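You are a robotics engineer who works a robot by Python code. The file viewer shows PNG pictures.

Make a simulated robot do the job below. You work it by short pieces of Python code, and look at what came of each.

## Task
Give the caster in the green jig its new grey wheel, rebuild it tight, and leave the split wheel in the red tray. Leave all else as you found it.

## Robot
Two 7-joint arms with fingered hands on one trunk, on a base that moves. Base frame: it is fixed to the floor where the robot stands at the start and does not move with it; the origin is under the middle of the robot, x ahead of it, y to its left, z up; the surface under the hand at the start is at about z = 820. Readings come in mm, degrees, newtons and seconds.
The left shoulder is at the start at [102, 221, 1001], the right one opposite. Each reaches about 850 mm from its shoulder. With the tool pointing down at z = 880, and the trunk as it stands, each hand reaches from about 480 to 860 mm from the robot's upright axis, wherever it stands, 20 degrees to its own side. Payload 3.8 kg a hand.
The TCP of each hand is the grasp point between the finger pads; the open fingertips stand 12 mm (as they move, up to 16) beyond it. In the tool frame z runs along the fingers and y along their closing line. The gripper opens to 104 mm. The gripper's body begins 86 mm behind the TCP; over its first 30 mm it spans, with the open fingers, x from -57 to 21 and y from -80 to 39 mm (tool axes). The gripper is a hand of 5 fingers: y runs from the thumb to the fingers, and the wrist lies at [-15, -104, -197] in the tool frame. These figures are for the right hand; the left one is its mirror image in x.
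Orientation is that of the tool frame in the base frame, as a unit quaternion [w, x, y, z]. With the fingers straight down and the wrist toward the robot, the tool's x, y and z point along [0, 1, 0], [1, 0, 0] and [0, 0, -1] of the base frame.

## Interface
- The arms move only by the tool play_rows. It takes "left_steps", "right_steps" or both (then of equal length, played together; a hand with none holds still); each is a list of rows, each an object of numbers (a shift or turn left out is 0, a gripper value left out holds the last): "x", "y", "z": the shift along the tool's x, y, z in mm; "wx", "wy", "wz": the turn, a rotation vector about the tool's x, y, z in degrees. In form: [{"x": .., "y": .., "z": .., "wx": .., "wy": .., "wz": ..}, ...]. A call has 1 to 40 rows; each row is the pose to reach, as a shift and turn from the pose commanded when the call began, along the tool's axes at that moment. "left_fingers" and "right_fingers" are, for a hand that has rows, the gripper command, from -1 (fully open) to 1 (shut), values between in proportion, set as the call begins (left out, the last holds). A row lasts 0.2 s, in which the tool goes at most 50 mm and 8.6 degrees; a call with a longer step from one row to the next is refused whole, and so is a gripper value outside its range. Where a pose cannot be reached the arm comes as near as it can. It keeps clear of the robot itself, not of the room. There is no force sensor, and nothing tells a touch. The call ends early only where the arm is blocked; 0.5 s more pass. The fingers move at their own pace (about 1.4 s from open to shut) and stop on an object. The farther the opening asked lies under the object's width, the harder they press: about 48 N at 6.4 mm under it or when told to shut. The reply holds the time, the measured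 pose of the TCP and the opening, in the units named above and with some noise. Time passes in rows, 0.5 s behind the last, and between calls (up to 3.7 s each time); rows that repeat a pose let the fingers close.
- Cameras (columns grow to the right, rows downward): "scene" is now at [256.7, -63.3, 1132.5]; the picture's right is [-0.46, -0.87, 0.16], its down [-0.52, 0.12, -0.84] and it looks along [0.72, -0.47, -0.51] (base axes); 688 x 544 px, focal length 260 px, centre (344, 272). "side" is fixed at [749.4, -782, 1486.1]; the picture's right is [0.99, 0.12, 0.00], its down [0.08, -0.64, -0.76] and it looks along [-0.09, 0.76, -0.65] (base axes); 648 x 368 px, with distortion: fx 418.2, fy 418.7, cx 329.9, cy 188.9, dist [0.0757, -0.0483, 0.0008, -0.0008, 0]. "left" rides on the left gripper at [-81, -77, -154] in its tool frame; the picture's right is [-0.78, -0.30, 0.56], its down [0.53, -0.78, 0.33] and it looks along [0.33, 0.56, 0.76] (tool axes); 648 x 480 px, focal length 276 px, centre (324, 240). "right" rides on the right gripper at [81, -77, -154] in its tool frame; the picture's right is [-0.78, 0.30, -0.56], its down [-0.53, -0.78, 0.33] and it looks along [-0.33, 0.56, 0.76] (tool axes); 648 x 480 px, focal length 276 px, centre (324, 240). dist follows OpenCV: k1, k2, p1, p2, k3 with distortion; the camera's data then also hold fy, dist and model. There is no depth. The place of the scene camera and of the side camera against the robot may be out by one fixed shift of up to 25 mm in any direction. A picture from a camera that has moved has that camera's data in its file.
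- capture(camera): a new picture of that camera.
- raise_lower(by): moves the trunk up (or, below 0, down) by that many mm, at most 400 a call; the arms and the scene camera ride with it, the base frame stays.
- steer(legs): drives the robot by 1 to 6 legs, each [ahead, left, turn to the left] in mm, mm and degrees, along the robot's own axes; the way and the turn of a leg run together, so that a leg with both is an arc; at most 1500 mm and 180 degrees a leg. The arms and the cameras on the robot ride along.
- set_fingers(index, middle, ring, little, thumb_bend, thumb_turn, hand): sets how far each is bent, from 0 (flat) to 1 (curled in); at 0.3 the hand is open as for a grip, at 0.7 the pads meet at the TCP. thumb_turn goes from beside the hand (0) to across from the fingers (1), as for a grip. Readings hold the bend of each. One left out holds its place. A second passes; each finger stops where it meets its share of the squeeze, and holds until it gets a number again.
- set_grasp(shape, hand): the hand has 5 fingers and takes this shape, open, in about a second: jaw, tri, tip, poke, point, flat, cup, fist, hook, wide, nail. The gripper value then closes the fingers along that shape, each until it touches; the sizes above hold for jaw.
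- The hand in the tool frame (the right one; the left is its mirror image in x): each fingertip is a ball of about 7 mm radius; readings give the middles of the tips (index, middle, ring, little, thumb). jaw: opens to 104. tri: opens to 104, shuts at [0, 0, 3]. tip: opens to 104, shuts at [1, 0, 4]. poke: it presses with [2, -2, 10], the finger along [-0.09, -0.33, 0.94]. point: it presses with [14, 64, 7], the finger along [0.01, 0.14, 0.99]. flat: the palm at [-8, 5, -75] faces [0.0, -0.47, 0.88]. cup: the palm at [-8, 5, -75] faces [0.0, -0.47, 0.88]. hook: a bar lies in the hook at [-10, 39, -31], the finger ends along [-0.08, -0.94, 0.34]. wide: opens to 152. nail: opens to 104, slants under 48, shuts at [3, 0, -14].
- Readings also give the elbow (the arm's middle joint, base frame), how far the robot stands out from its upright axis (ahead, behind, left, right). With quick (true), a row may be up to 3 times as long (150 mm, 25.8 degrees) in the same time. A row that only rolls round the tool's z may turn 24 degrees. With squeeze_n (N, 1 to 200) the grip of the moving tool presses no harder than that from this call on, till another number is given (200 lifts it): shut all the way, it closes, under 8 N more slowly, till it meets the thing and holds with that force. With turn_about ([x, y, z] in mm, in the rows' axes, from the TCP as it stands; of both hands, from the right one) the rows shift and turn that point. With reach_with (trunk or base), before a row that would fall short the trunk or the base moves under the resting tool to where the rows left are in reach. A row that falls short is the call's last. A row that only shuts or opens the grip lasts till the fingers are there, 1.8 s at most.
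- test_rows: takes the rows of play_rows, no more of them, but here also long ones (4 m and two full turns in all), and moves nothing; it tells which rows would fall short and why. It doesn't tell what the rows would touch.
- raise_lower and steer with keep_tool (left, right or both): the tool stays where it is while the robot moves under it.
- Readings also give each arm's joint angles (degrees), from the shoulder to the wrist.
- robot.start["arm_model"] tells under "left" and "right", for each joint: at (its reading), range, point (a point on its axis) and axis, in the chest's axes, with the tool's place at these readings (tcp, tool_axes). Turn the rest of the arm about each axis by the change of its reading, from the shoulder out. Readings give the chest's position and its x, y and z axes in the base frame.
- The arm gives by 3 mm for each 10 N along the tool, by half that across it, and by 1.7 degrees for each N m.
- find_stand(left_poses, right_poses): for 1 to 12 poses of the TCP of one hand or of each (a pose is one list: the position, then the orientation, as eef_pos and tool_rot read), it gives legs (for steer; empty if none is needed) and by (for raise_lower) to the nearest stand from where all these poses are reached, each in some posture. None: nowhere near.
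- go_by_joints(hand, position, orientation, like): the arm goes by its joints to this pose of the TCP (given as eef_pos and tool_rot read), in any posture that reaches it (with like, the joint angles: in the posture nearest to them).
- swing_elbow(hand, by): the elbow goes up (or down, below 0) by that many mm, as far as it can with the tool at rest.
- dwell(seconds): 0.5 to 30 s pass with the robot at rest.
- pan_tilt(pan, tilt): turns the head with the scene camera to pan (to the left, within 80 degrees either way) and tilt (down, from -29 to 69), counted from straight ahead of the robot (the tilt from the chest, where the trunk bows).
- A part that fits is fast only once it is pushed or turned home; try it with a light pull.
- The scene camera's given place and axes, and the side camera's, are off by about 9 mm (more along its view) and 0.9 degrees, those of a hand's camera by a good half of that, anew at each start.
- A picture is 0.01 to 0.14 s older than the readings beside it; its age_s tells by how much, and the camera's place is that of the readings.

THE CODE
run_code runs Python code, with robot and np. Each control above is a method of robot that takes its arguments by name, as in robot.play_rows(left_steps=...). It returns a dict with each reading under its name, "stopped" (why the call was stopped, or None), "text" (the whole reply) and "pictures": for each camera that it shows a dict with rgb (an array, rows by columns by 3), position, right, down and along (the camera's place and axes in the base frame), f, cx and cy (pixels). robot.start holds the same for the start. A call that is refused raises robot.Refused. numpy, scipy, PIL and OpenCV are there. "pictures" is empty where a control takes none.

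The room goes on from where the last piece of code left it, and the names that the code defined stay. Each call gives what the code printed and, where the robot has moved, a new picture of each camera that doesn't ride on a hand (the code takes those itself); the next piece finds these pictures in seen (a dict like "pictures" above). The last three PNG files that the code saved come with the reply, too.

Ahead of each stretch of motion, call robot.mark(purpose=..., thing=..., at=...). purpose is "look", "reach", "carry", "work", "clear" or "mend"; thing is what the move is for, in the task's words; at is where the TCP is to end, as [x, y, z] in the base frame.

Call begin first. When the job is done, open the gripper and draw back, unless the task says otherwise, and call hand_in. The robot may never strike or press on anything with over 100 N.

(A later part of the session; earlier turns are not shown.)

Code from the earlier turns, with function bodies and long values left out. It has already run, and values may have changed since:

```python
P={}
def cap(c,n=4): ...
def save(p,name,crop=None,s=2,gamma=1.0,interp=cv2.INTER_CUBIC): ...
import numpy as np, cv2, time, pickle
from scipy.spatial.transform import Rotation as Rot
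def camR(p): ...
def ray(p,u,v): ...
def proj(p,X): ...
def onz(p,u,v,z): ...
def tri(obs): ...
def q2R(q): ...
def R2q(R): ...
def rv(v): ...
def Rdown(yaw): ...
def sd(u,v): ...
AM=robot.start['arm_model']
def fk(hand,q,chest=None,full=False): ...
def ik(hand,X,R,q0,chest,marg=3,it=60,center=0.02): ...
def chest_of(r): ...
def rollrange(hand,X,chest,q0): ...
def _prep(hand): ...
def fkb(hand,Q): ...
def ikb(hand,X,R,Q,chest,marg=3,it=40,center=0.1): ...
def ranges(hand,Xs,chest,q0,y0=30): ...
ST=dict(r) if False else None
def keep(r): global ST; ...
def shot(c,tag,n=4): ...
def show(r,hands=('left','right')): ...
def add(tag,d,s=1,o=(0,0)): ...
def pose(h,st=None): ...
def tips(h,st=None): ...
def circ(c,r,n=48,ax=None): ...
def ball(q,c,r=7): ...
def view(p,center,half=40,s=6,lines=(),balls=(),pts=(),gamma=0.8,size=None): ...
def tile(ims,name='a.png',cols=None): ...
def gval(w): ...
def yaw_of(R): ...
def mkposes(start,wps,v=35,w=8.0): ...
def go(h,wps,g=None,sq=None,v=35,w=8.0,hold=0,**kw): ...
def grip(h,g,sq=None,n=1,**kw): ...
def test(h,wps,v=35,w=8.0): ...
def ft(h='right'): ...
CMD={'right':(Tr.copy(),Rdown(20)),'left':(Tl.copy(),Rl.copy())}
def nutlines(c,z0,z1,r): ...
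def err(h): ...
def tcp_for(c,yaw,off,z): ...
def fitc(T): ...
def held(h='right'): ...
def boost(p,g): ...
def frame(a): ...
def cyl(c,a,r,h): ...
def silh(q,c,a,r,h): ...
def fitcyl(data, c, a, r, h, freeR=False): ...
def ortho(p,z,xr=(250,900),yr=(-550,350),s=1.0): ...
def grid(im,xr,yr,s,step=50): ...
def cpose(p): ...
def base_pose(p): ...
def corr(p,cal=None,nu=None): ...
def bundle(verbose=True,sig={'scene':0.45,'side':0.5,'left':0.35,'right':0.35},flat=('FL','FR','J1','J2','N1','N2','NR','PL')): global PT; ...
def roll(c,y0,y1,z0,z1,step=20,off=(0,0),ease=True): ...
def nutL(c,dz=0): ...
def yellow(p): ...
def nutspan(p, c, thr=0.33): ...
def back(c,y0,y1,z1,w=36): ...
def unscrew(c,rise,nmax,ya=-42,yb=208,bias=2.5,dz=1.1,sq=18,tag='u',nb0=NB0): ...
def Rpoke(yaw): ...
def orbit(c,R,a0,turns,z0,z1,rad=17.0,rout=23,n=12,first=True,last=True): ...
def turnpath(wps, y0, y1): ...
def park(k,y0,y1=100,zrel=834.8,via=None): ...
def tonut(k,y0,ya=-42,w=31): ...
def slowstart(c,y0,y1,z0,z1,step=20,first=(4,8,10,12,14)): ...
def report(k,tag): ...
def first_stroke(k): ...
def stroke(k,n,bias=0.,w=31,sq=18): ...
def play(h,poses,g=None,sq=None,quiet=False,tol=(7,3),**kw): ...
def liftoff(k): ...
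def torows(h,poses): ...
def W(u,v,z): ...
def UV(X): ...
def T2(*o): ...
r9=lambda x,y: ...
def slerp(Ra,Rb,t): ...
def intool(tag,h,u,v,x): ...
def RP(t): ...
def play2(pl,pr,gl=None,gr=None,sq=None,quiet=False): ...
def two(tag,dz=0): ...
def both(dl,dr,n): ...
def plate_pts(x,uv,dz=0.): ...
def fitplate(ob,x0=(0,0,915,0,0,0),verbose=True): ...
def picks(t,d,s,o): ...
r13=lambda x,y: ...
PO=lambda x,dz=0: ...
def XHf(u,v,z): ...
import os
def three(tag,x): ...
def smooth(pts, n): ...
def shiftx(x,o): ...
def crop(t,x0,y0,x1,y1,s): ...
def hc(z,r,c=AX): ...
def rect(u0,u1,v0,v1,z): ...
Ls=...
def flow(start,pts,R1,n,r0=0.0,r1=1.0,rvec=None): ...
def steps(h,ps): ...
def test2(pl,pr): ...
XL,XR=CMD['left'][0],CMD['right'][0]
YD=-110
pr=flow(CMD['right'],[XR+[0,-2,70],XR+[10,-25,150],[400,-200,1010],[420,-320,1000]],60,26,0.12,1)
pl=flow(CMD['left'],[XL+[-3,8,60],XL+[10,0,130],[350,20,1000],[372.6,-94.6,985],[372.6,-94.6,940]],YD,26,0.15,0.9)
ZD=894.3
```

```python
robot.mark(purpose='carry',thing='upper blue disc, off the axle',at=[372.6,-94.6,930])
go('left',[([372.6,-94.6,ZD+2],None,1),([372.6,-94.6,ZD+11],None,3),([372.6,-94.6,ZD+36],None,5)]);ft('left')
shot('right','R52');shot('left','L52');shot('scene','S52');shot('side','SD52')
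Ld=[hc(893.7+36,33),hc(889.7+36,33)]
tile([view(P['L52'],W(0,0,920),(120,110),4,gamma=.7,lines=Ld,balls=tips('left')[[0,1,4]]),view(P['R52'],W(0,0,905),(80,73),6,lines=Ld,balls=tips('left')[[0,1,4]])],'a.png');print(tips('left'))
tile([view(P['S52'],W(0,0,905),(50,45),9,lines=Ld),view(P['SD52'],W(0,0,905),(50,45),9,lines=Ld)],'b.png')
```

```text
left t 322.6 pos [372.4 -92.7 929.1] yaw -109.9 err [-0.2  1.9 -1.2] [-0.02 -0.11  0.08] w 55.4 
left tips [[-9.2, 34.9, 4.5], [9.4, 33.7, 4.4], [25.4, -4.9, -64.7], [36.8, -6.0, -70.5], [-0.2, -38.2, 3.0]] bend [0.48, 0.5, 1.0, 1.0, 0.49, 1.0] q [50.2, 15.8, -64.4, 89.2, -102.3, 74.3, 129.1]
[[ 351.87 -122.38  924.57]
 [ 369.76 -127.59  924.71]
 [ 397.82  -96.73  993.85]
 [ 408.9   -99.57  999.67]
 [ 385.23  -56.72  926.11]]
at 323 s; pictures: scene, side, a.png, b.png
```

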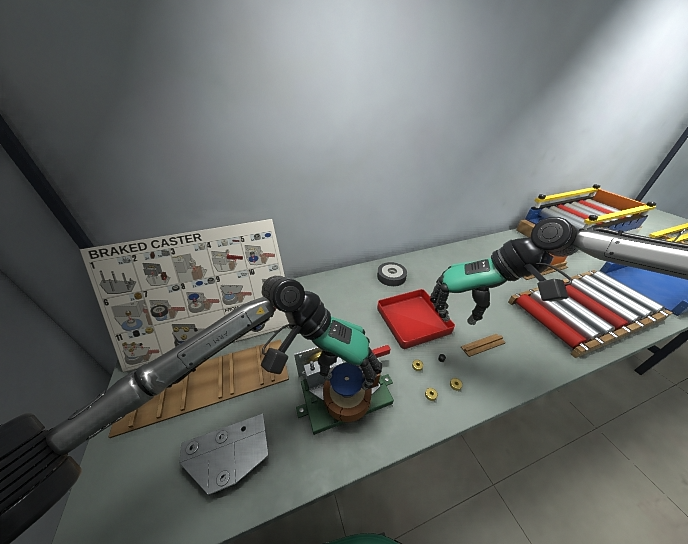

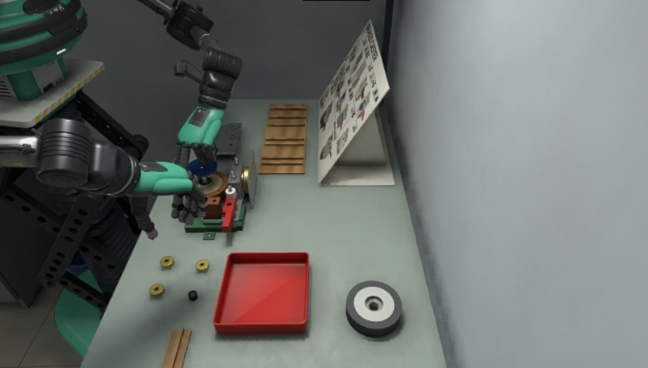

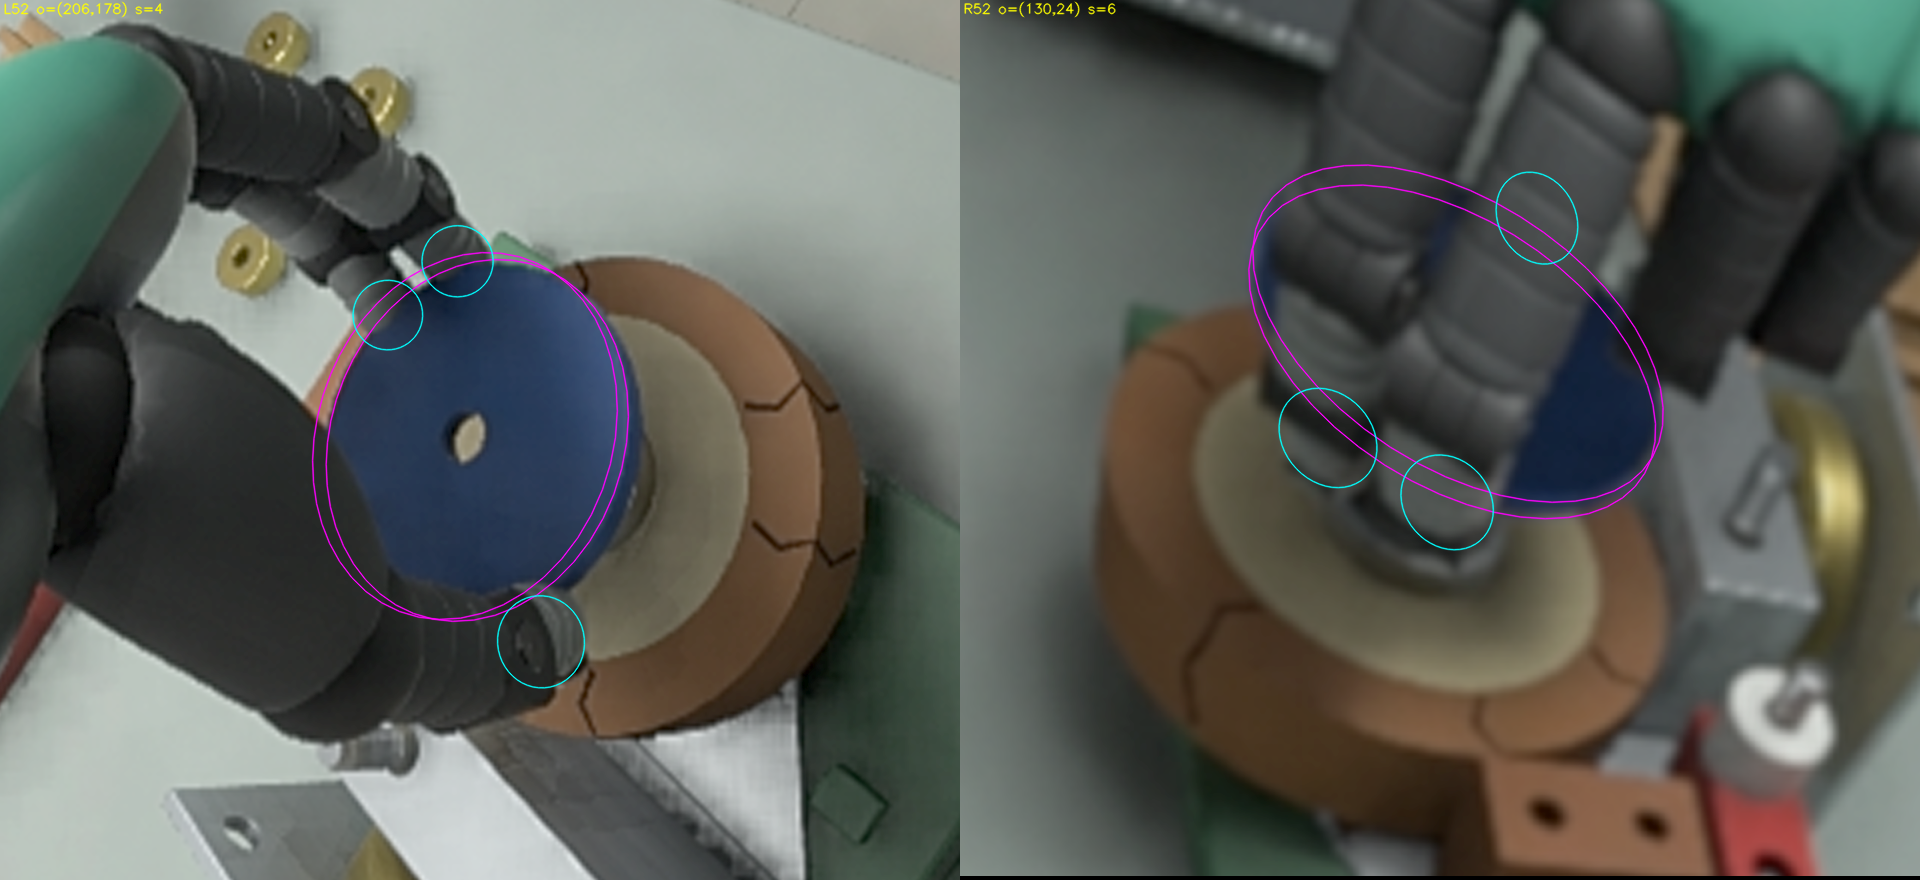

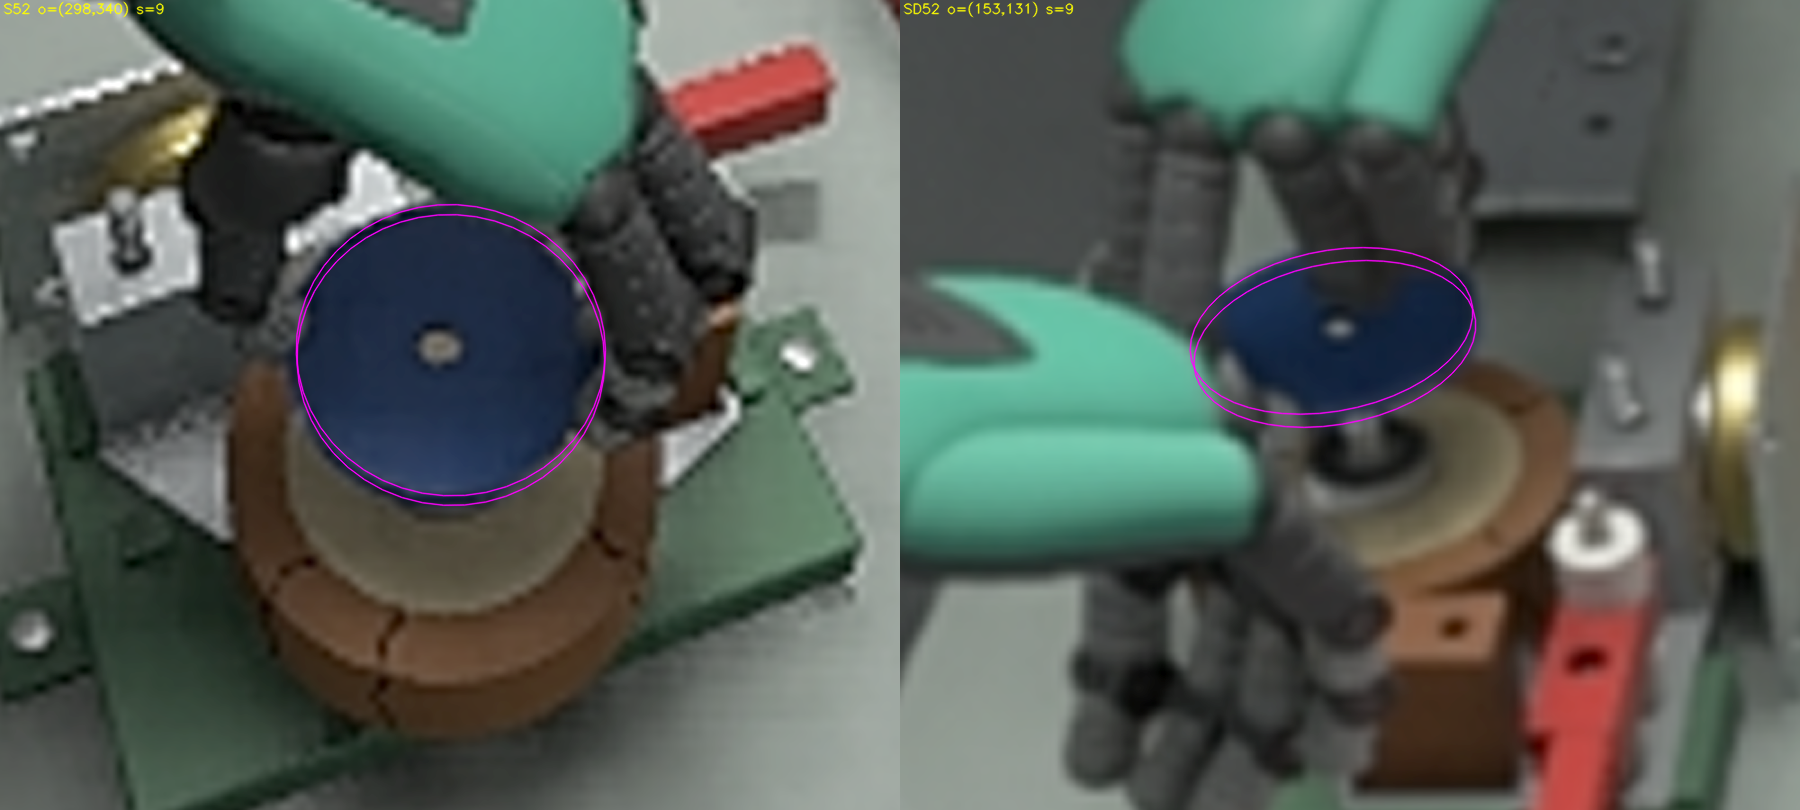

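```python
c0=chest_of(robot.start);c1=chest_of(ST);print(c0,c1)
def chest_at(by):
    k=-by/250.
    return (c1[0]+(c0[0]-c1[0])*k,c1[1])
rng=np.random.default_rng(0)
def reach(h,X,R,ch,n=24,marg=4):
    rg=np.array(AM[h]['range']);Q=rng.uniform(rg[:,0],rg[:,1],(n,7));Q[0]=ST[h+'_joint angles']
    Q,e,pts=ikb(h,np.array(X,float),R,Q,ch,marg=marg)
    ok=e<0.004
    return ok.any(),Q[ok],pts[ok]
for by in (0,-60,-120,-180,-250):
    ch=chest_at(by)
    print(by,'newwheel',[y for y in range(-60,121,15) if reach('right',[767,-338,846],Rdown(y),ch)[0]],'hi',[y for y in range(-60,121,15) if reach('right',[740,-330,920],Rdown(y),ch)[0]])
    print('   tray',[y for y in range(-60,181,30) if reach('right',[570,-335,850],Rdown(y),ch)[0]],'axle',[y for y in range(-60,181,20) if reach('right',[372.6,-94.6,940],Rdown(y),ch)[0]])
    print('   left',[y for y in range(-150,1,15) if reach('left',[470,120,920],Rdown(y),ch)[0]])
```

```text
(array([  64.5,   -0.4, 1014.2]), array([[ 0.95,  0.  ,  0.32],
       [ 0.  ,  1.  , -0.  ],
       [-0.32,  0.  ,  0.95]])) (array([ -21.5,   -0.5, 1278.2]), array([[ 1.  ,  0.  ,  0.03],
       [ 0.  ,  1.  , -0.  ],
       [-0.03,  0.  ,  1.  ]]))
0 newwheel [] hi []
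   tray [-60, -30, 0, 30, 60] axle [-60, -40, -20, 0, 20, 40, 60, 80, 100, 120, 140, 160, 180]
   left [-150, -135, -120, -105, -90, -75, -60, -45, -30, -15, 0]
-60 newwheel [] hi [-30, -15, 0]
   tray [-60, -30, 0, 30, 60, 90] axle [-60, -40, -20, 40, 60, 80, 100, 120, 140, 160, 180]
   left [-150, -135, -120, -105, -90, -75, -60, -45, -30, -15, 0]
-120 newwheel [-15] hi [-60, -45, -30, -15, 0, 15, 30]
   tray [-60, -30, 0, 30, 60, 90, 120] axle [-60, -40, 60, 80, 100, 120, 140, 160, 180]
   left [-150, -135, -120, -105, -90, -75, -60, -45, -30, -15, 0]
-180 newwheel [-45, -30, -15, 0, 15] hi [-60, -45, -30, -15, 0, 15, 30]
   tray [-60, -30, 0, 30, 60, 90, 120, 150, 180] axle [-60, -40, 80, 100, 120, 140, 160, 180]
   left [-150, -135, -120, -105, -90, -75, -60, -45, -30, -15, 0]
-250 newwheel [-60, -45, -30, -15, 0, 15, 30] hi [-60, -45, -30, -15, 0, 15, 30, 45]
   tray [-60, -30, 0, 30, 60, 90, 120, 150, 180] axle [-60, -40, 80, 100, 120, 140, 160, 180]
   left [-150, -135, -120, -105, -90, -75, -60, -45, -30, -15, 0]
at 323 s; pictures: none, as the robot has not moved
```

```python
XL,XR=CMD['left'][0],CMD['right'][0]
WL=np.array([440,115,905.])
pl=flow(CMD['left'],[XL+[0,0,22],[400,0,960],[435,100,940],WL],YD,14)
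pr=flow(CMD['right'],[[395,-200,990],[372.6,-100,965],[372.6,-94.6,935]],80,14)
pl=pl+[pl[-1]]*2;pr=[CMD['right']]*2+pr
print(steps('left',pl),steps('right',pr));test2(pl,pr)
robot.mark(purpose='reach',thing='upper bearing of the caster',at=[372.6,-94.6,892])
play2(pl,pr,gr=gval(48))
shot('right','R53');shot('left','L53');shot('scene','S53');shot('side','SD53');ft('right');ft('left');print(ST['right_shape'])
Lb=[hc(889.7,15),hc(881.5,15),hc(881.5,50)]
tile([view(P['R53'],W(0,0,890),(60,55),8,gamma=.7,lines=Lb),view(P['L53'],W(0,0,890),(40,36.5),12,lines=Lb)],'a.png')
```

```text
(np.float64(32.4), np.float64(0.0)) (np.float64(32.6), np.float64(1.8))
every row is in reach
left fingertips at the last pose, as now bent (base frame): [[420.0, 85.0, 901.0], [437.0, 80.0, 901.0], [465.0, 111.0, 970.0], [477.0, 108.0, 976.0], [453.0, 151.0, 902.0]]
right fingertips at the last pose, as now bent (base frame): [[369.0, -84.0, 932.0], [385.0, -85.0, 931.0], [402.0, -87.0, 934.0], [420.0, -74.0, 947.0], [369.0, -134.0, 932.0]]
left t 326.1 [441.9 114.8 904.2] err [ 1.9 -0.2 -0.8] [-0.02 -0.11  0.08] w 55.4
right t 326.1 [374.5 -94.3 935.2] err [1.9 0.3 0.2] [-0.1   0.12 -0.1 ] w 47.5
right tips [[8.9, 30.9, 3.9], [-9.1, 30.6, 4.5], [-25.6, -6.7, -55.2], [-36.6, -8.7, -60.9], [0.0, -32.4, 3.2]] bend [0.52, 0.52, 0.95, 0.96, 0.51, 1.0] q [83.8, 58.3, -106.0, 116.2, 94.3, -37.7, -30.5]
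left tips [[-9.2, 34.9, 4.5], [9.4, 33.7, 4.4], [25.4, -4.9, -64.7], [36.8, -6.0, -70.5], [-0.2, -38.2, 3.0]] bend [0.48, 0.5, 1.0, 1.0, 0.49, 1.0] q [46.9, 36.6, -53.4, 83.4, -89.0, 81.9, 102.6]
tri
at 326 s; pictures: scene, side, a.png
```

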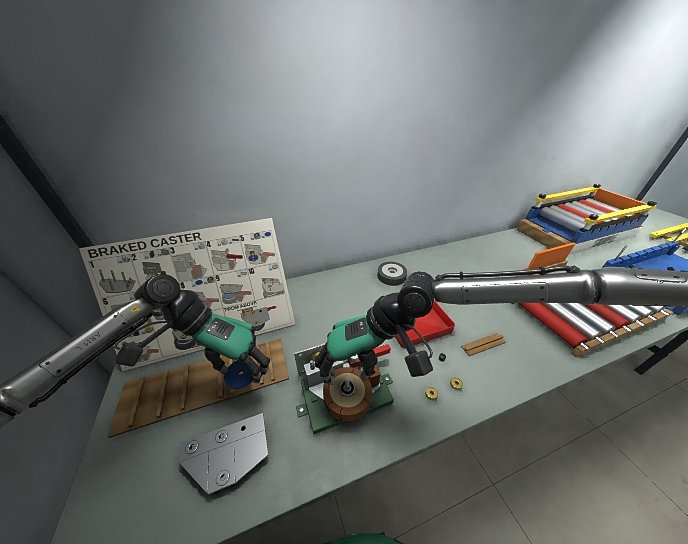

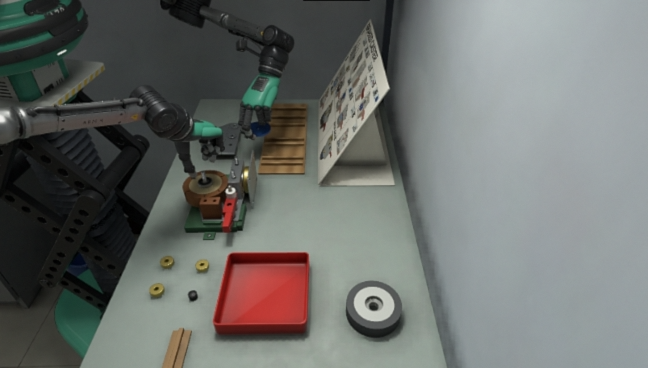

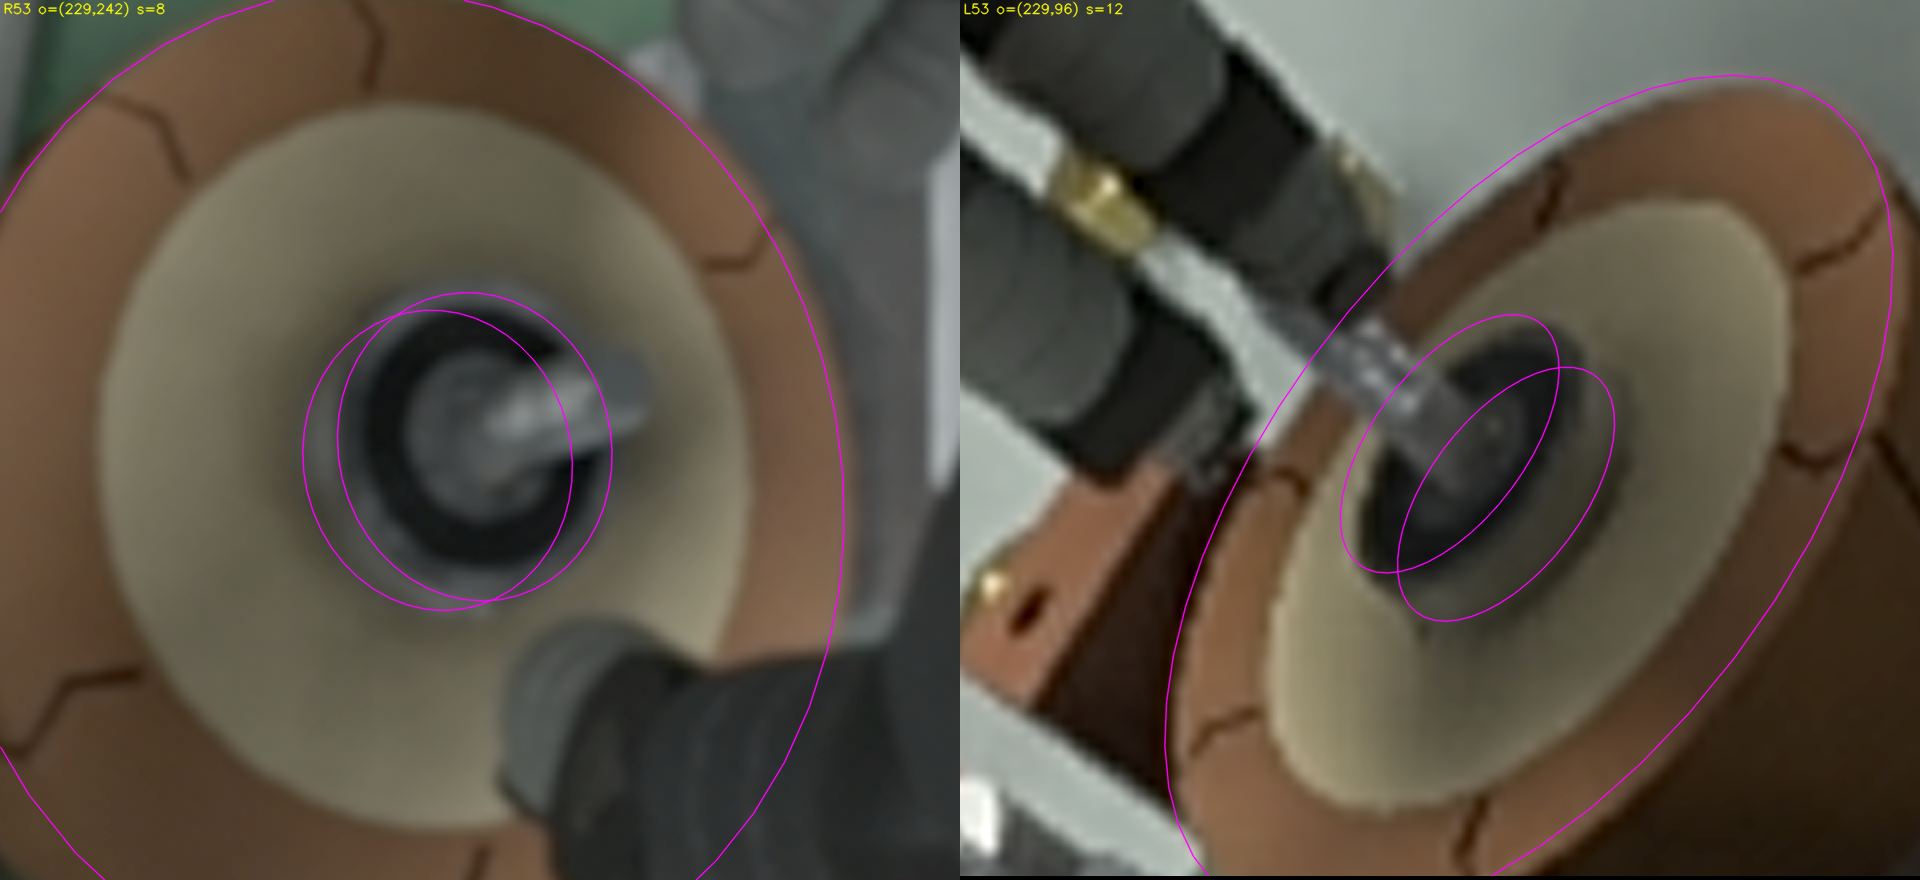

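```python
print(ST['chest position'])
RB=Rdown(80)@rv([0.8,0,0])
TB=np.array([372.6,-94.6,891.5])+Rdown(80)[:,1]*0.8
print((RB@np.array([0,-22,3.2]))[2],(RB@np.array([9,20,4.1]))[2])
```

```text
[-19.9, 0.4, 1276.6]
-2.892520109368577 -4.378843955221051
at 326 s; pictures: none, as the robot has not moved
```

```python
RB=Rdown(80)@rv([-1.2,0,0]);TB[2]=891.3
go('right',[(TB+[0,0,16],RB,12),(TB+[0,0,4],None,6),(TB,None,2)],g=gval(40),sq=10)
grip('right',1,10,n=2);ft('right');print(tips('right'))
shot('right','R54');shot('left','L54');shot('side','SD54')
tile([view(P['R54'],W(0,0,890),(60,55),8,gamma=.7,lines=Lb,balls=tips('right')[[0,1,4]]),view(P['L54'],W(0,0,890),(40,36.5),12,lines=Lb,balls=tips('right')[[0,1,4]])],'a.png')
```

```text
right t 327.7 pos [372.7 -92.7 893.9] yaw 79.9 err [-0.04  1.11  2.6 ] [-0.27  0.13 -0.1 ] w 37.8 
right t 328.6 pos [373.  -92.4 894.1] yaw 80.0 err [0.26 1.41 2.8 ] [-0.39  0.02  0.02] w 23.6 
right tips [[8.8, 17.0, 4.9], [-9.1, 18.3, 4.1], [-24.9, -7.3, -56.2], [-35.6, -7.2, -61.1], [-0.1, -26.0, 2.4]] bend [0.61, 0.61, 0.95, 0.96, 0.58, 1.0] q [78.4, 55.8, -107.4, 111.4, 93.5, -32.6, -34.4]
[[ 367.3   -74.07  889.43]
 [ 385.15  -75.9   890.27]
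 [ 396.08 -104.68  950.21]
 [ 406.62 -106.5   955.12]
 [ 368.6  -117.99  891.33]]
at 329 s; pictures: scene, side, a.png
```

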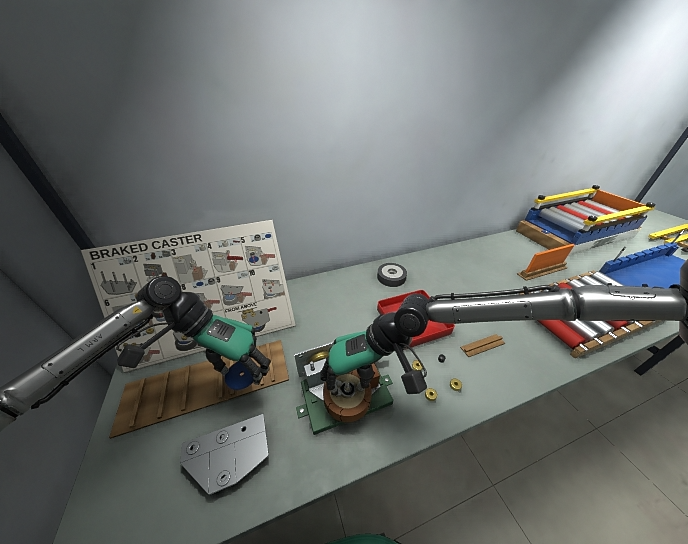

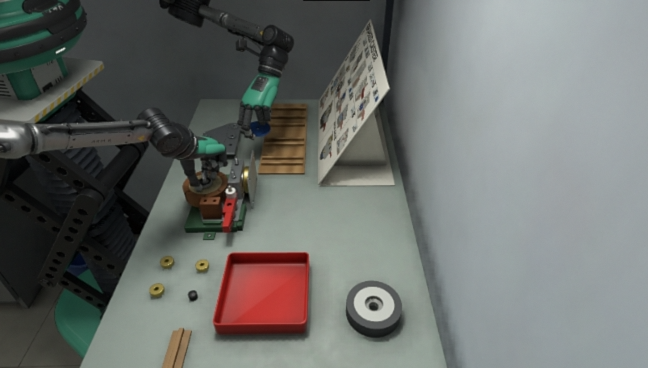

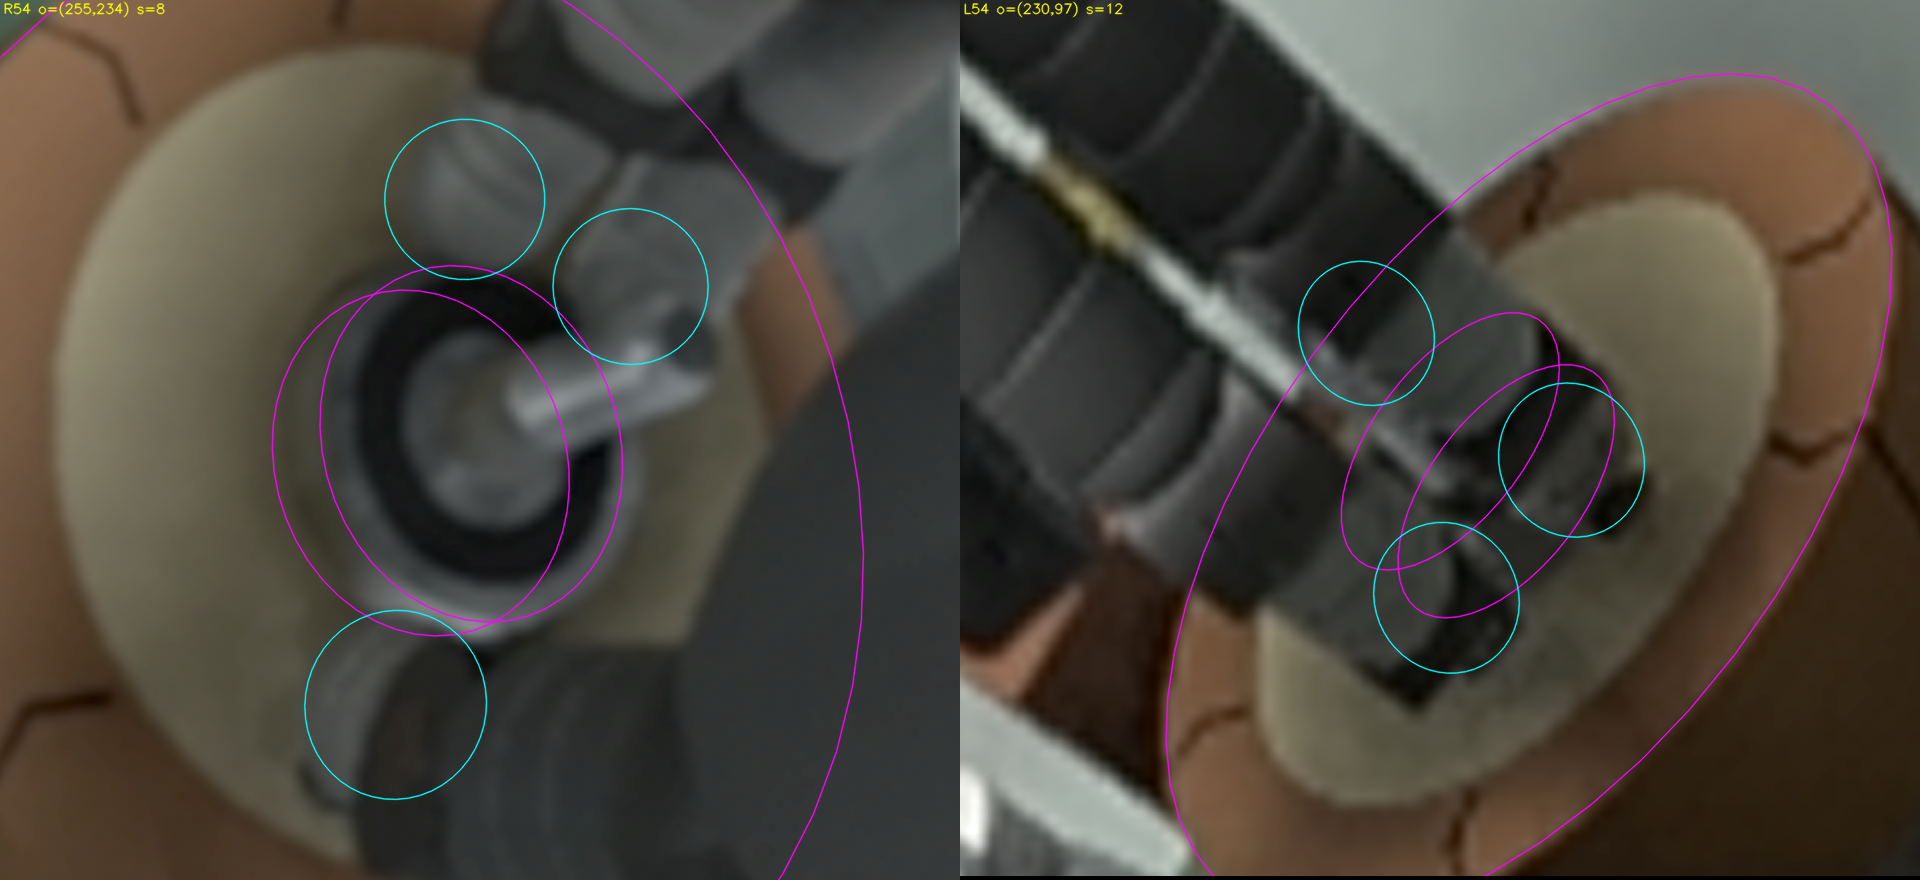

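```python
robot.mark(purpose='carry',thing='upper bearing, off the axle',at=[372.6,-94,905])
go('right',[(TB+[0,0,2.4],None,0.8),(TB+[0,0,3],None,0.3),(TB+[0,0,6],None,1.5),(TB+[0,0,12],None,3)]);ft('right');print(tips('right'))
shot('right','R55');shot('left','L55');shot('side','SD55')
Lb2=[hc(889.7+9,15.5),hc(881.5,15.5),hc(881.5,50)]
tile([view(P['R55'],W(0,0,893),(60,55),8,gamma=.7,lines=Lb2,balls=tips('right')[[0,1,4]]),view(P['L55'],W(0,0,890),(40,36.5),12,lines=Lb2,balls=tips('right')[[0,1,4]])],'a.png')
```

```text
right t 330.9 pos [372.8 -92.8 901.9] yaw 80.0 err [ 0.06  1.01 -1.4 ] [-0.15  0.12  0.02] w 16.0 
right tips [[7.7, 11.6, 4.2], [-9.1, 15.9, 3.8], [-25.5, -4.8, -63.8], [-36.2, -6.0, -68.7], [0.6, -14.8, 2.8]] bend [0.66, 0.63, 1.0, 1.0, 0.64, 1.0] q [79.0, 56.7, -106.9, 112.6, 93.8, -33.3, -34.1]
[[ 367.23  -79.97  897.92]
 [ 384.52  -78.65  898.37]
 [ 396.98 -103.09  965.56]
 [ 407.3  -106.22  970.42]
 [ 369.65 -107.22  898.84]]
at 331 s; pictures: scene, side, a.png
```

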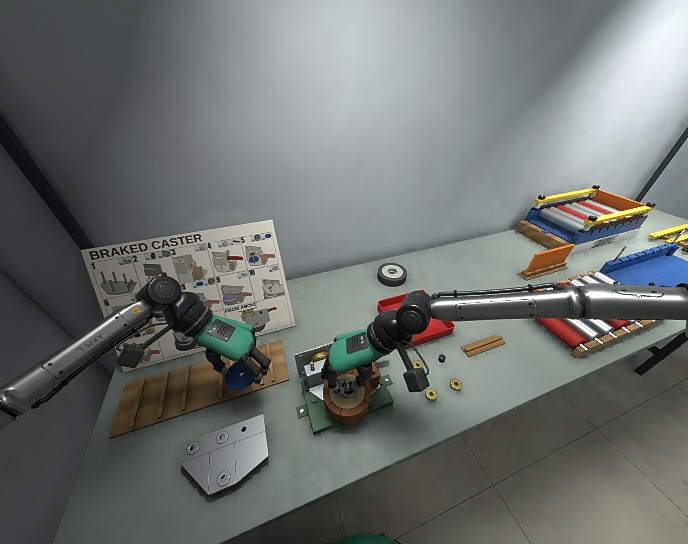

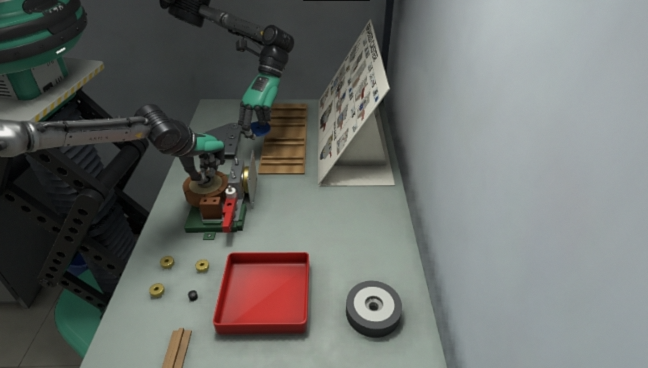

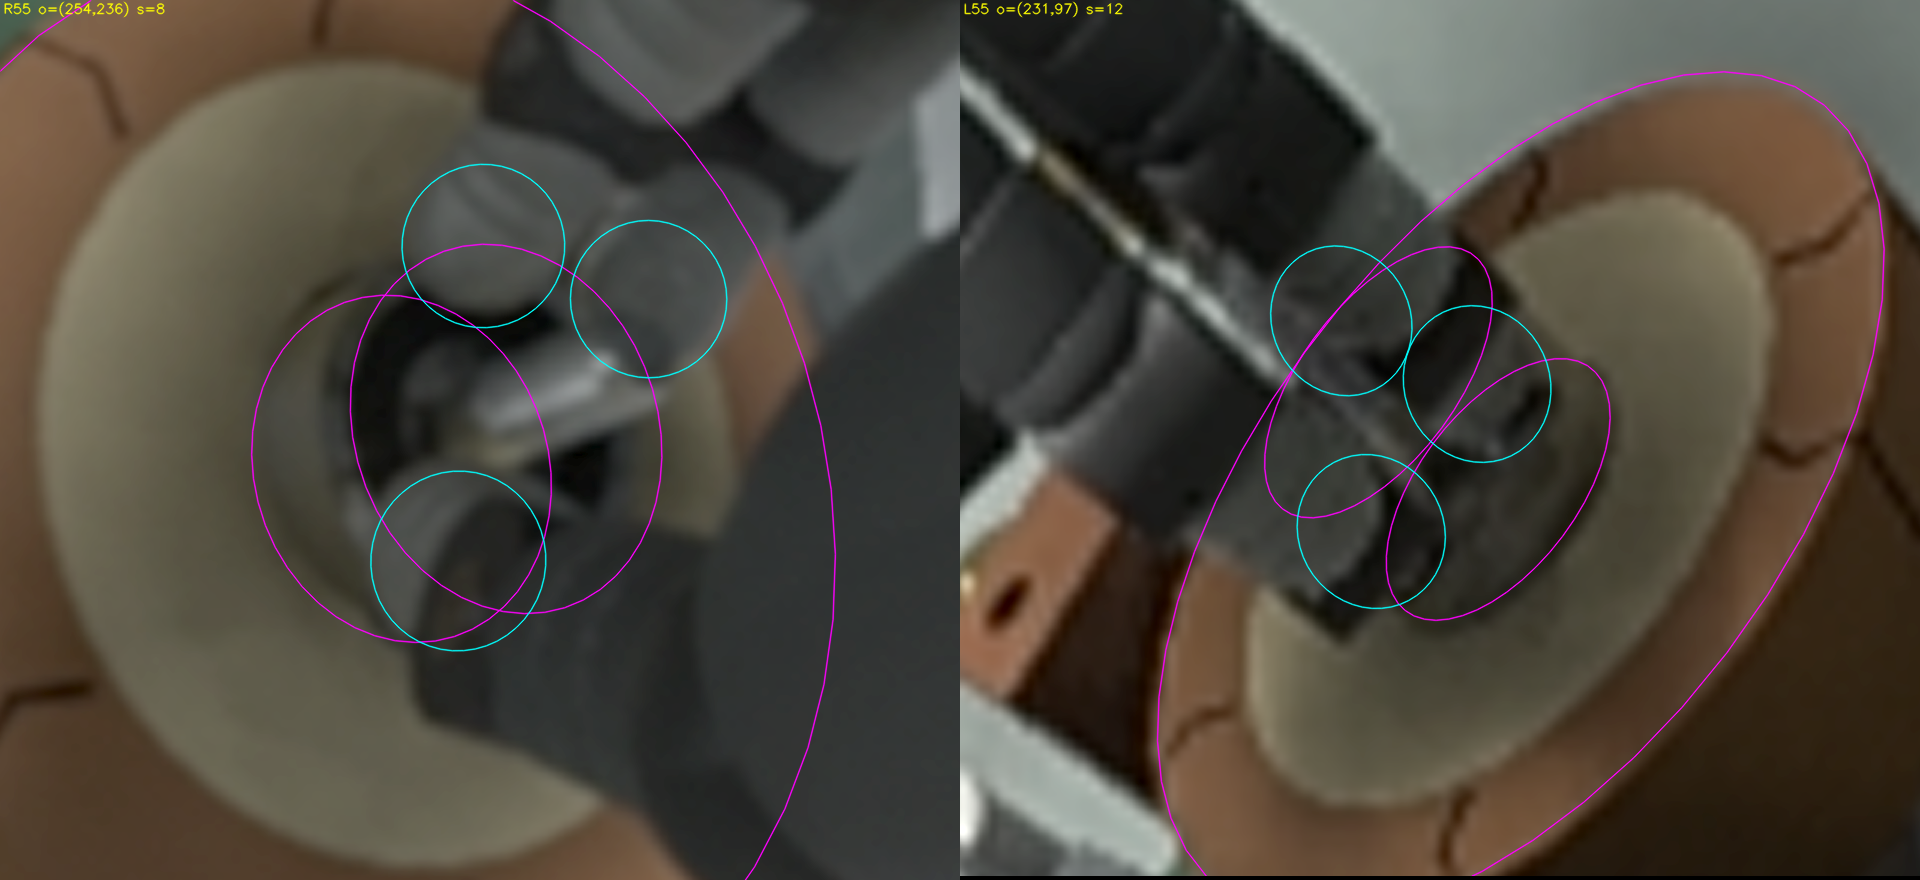

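```python
robot.mark(purpose='mend',thing='upper bearing, grip anew with the nail pinch',at=[372.6,-94.6,890])
keep(robot.set_grasp(shape='nail',hand='right'));ft('right')
go('right',[([372.6,-94.6,903],Rdown(80))],g=gval(42),sq=20,hold=4);ft('right');print(tips('right'))
shot('right','R56');shot('left','L56');shot('side','SD56')
Lb=[hc(889.5,15.5),hc(881.5,15.5),hc(881.5,50)]
tile([view(P['R56'],W(0,0,897),(80,73),6,gamma=.7,lines=Lb,balls=tips('right')[[0,4]]),view(P['L56'],W(0,0,897),(48,44),10,lines=Lb,balls=tips('right')[[0,4]],gamma=.6)],'a.png')
tile([view(P['SD56'],W(0,0,905),(35,30),14,lines=Lb,balls=tips('right')[[0,4]]),view(shot('scene','S56'),W(0,0,905),(35,30),14,lines=Lb,balls=tips('right')[[0,4]])],'b.png')
```

```text
right tips [[1.6, 57.3, 3.1], [-9.0, -5.1, -43.0], [-24.4, -6.9, -56.9], [-37.3, -7.1, -65.0], [0.0, -56.9, 2.1]] bend [0.31, 0.91, 0.96, 0.98, 0.34, 0.98] q [79.0, 56.8, -106.8, 112.7, 93.8, -33.4, -34.0]
right t 333.4 pos [372.6 -93.6 903. ] yaw 79.9 err [0. 1. 0.] [ 0.01  0.11 -0.1 ] w 36.4 
right tips [[0.4, 25.2, -11.7], [-9.0, -3.7, -50.1], [-24.4, -6.9, -56.9], [-36.1, -7.7, -62.9], [1.3, -22.8, -16.2]] bend [0.66, 0.94, 0.96, 0.97, 0.45, 1.0] q [79.5, 56.3, -107.1, 112.6, 92.7, -34.2, -32.6]
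[[ 376.65  -68.72  914.7 ]
 [ 380.91  -98.83  953.08]
 [ 395.53 -104.68  959.85]
 [ 406.92 -107.52  965.83]
 [ 367.35 -115.82  919.21]]
at 333 s; pictures: scene, side, a.png, b.png
```

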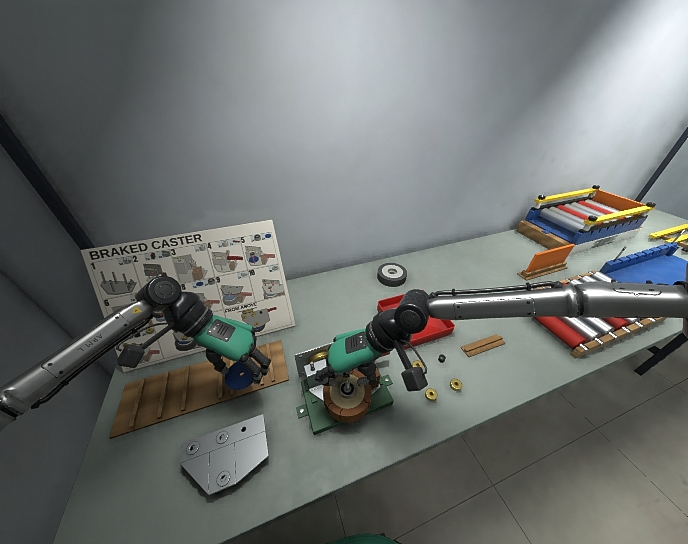

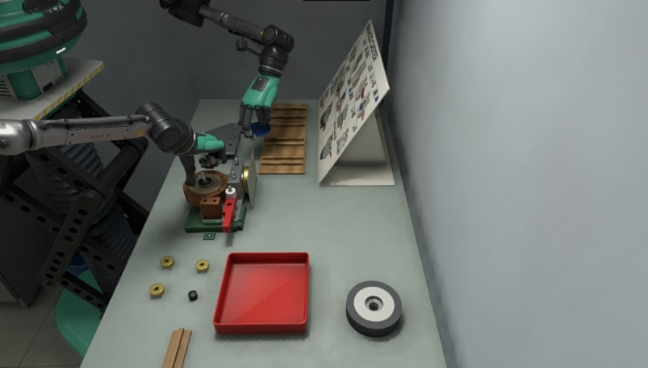

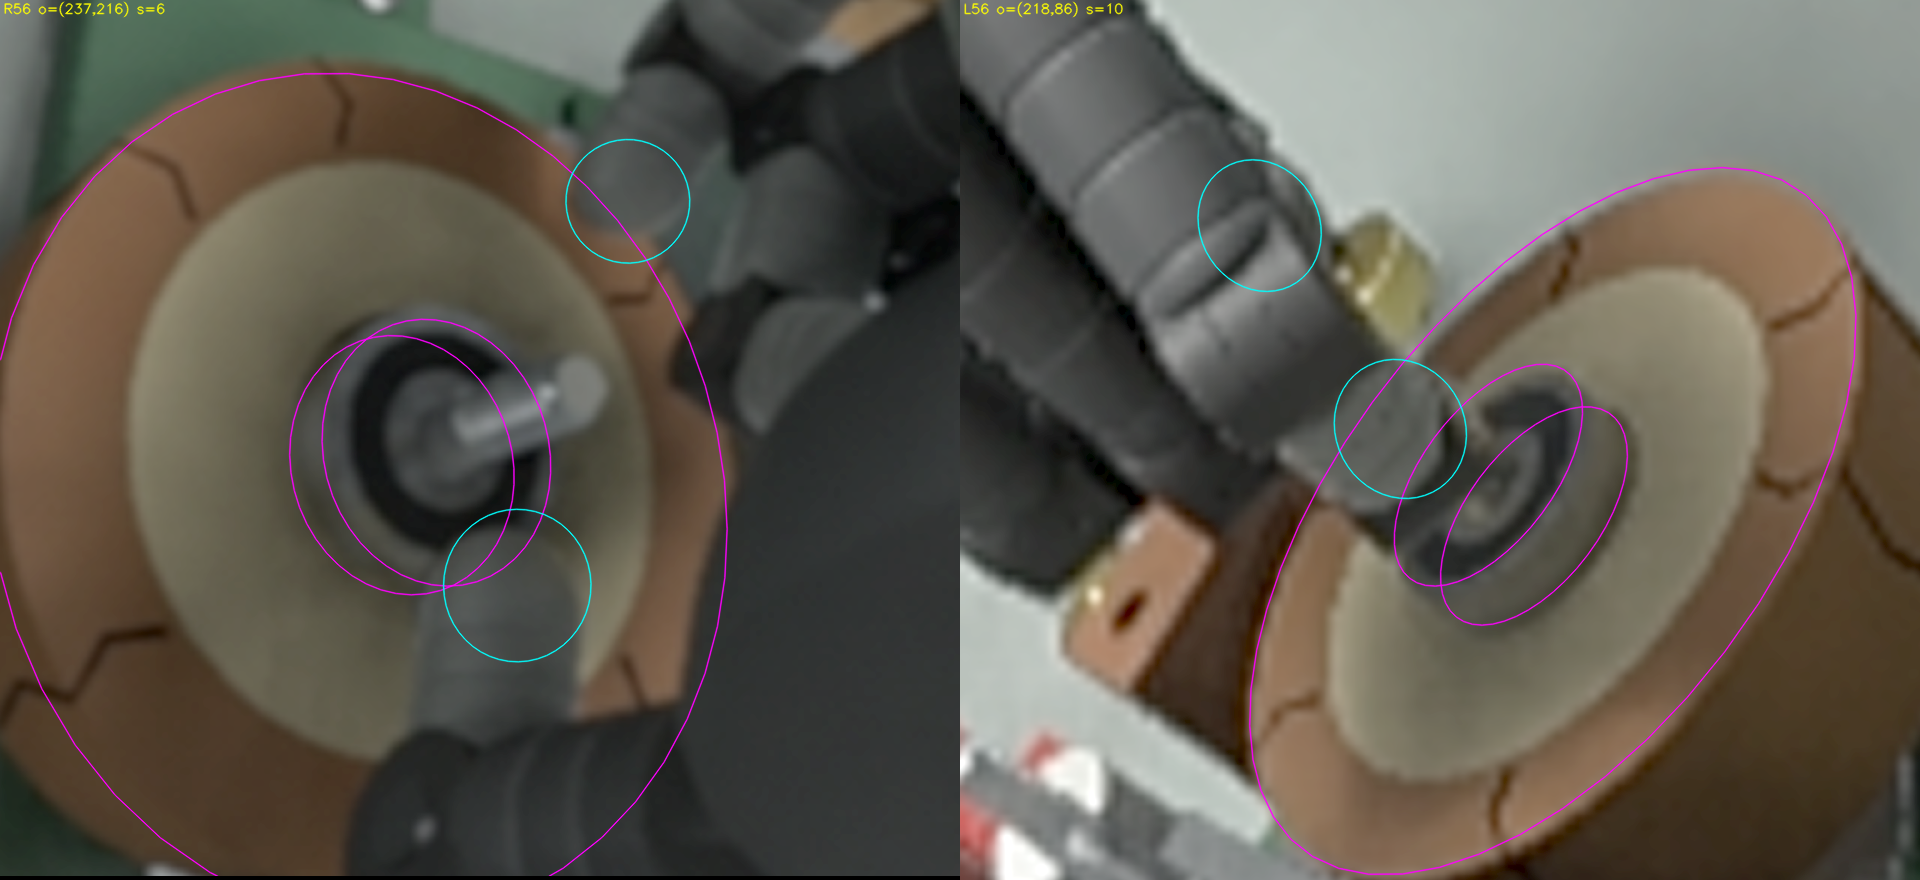

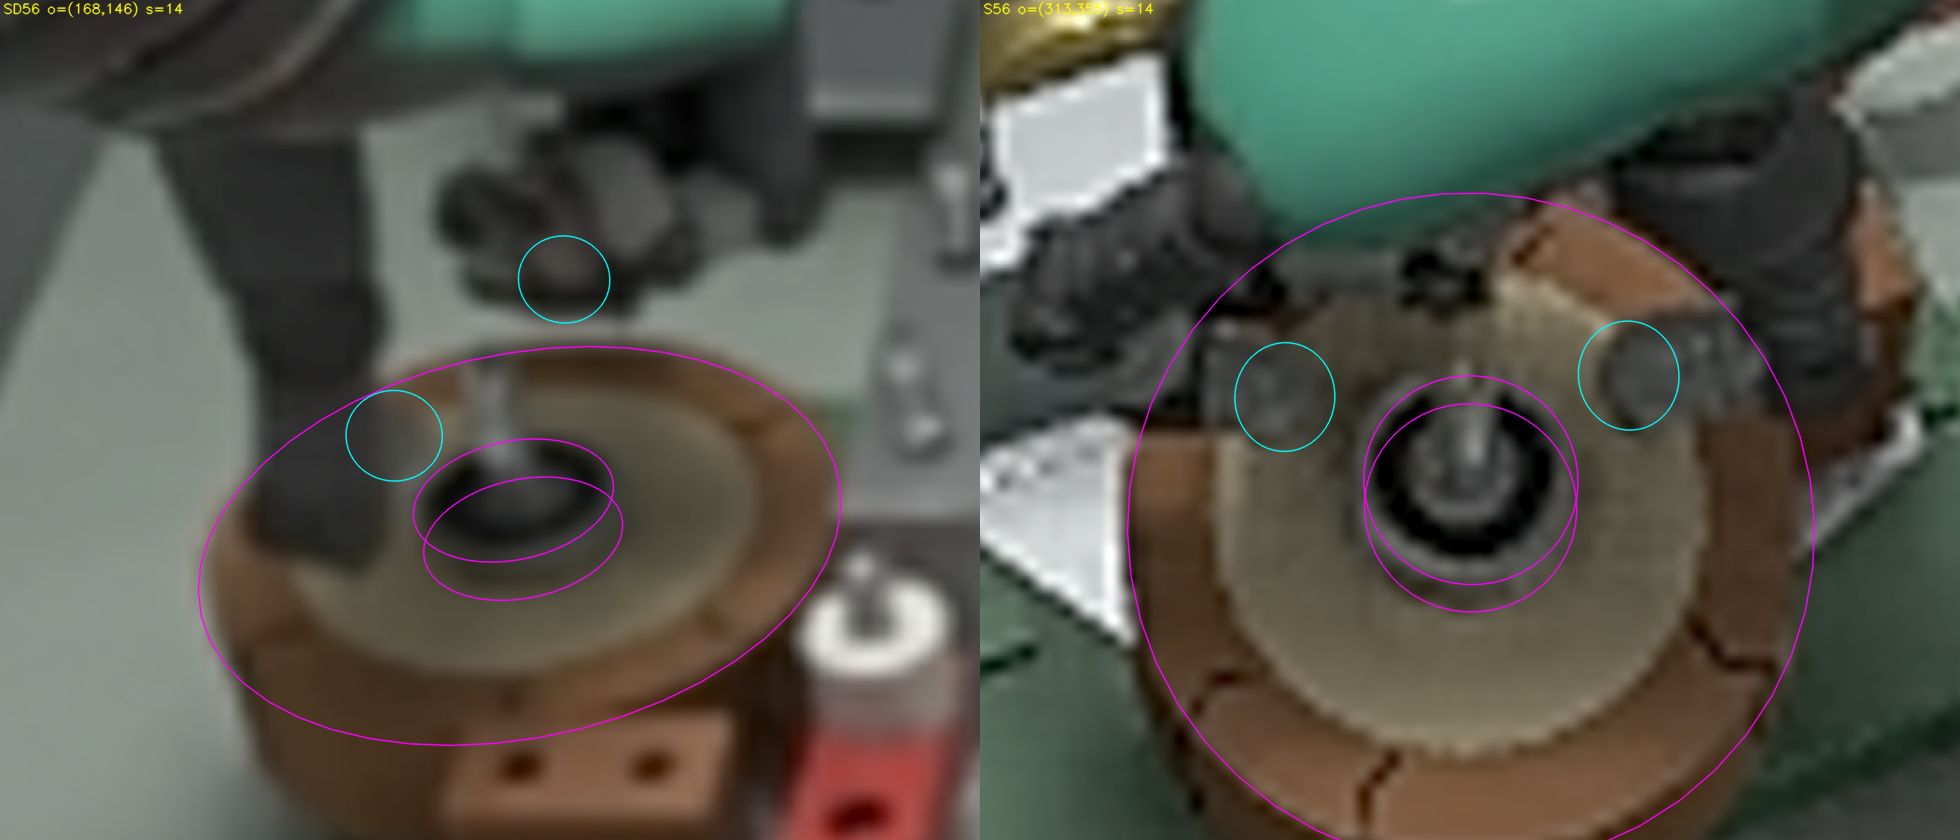

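```python
shot('right','R57');shot('scene','S57',8);ft('right');print(ST['time'],ST['right_gripper_width'])
r=robot.capture(camera='right');print(r.get('right_fingertips'),r.get('right_bend'),r.get('time'))
tile([view(P['R57'],(330,300),(120,130),3.6,gamma=.55,balls=tips('right')[[0,4]]),view(P['S57'],W(0,0,915),(44,36),12,gamma=.5)],'a.png')
```

```text
right tips [[0.4, 25.2, -11.7], [-9.0, -3.7, -50.1], [-24.4, -6.9, -56.9], [-36.1, -7.7, -62.9], [1.3, -22.8, -16.2]] bend [0.66, 0.94, 0.96, 0.97, 0.45, 1.0] q [79.5, 56.3, -107.1, 112.6, 92.7, -34.2, -32.6]
333.4 36.4
None None None
at 333 s; pictures: none, as the robot has not moved
```

```python
print(os.getcwd(), r.keys(), r['text'][:1500])
tile([view(P['R57'],(330,300),(120,130),3.6,gamma=.55,balls=tips('right')[[0,4]]),view(P['S57'],W(0,0,915),(40,36),12,gamma=.5)],'b.png')
```

```text
/workdir/runs/start0 dict_keys(['stopped', 'text', 'taken', 'pictures']) taken
at 333 s; pictures: b.png
```

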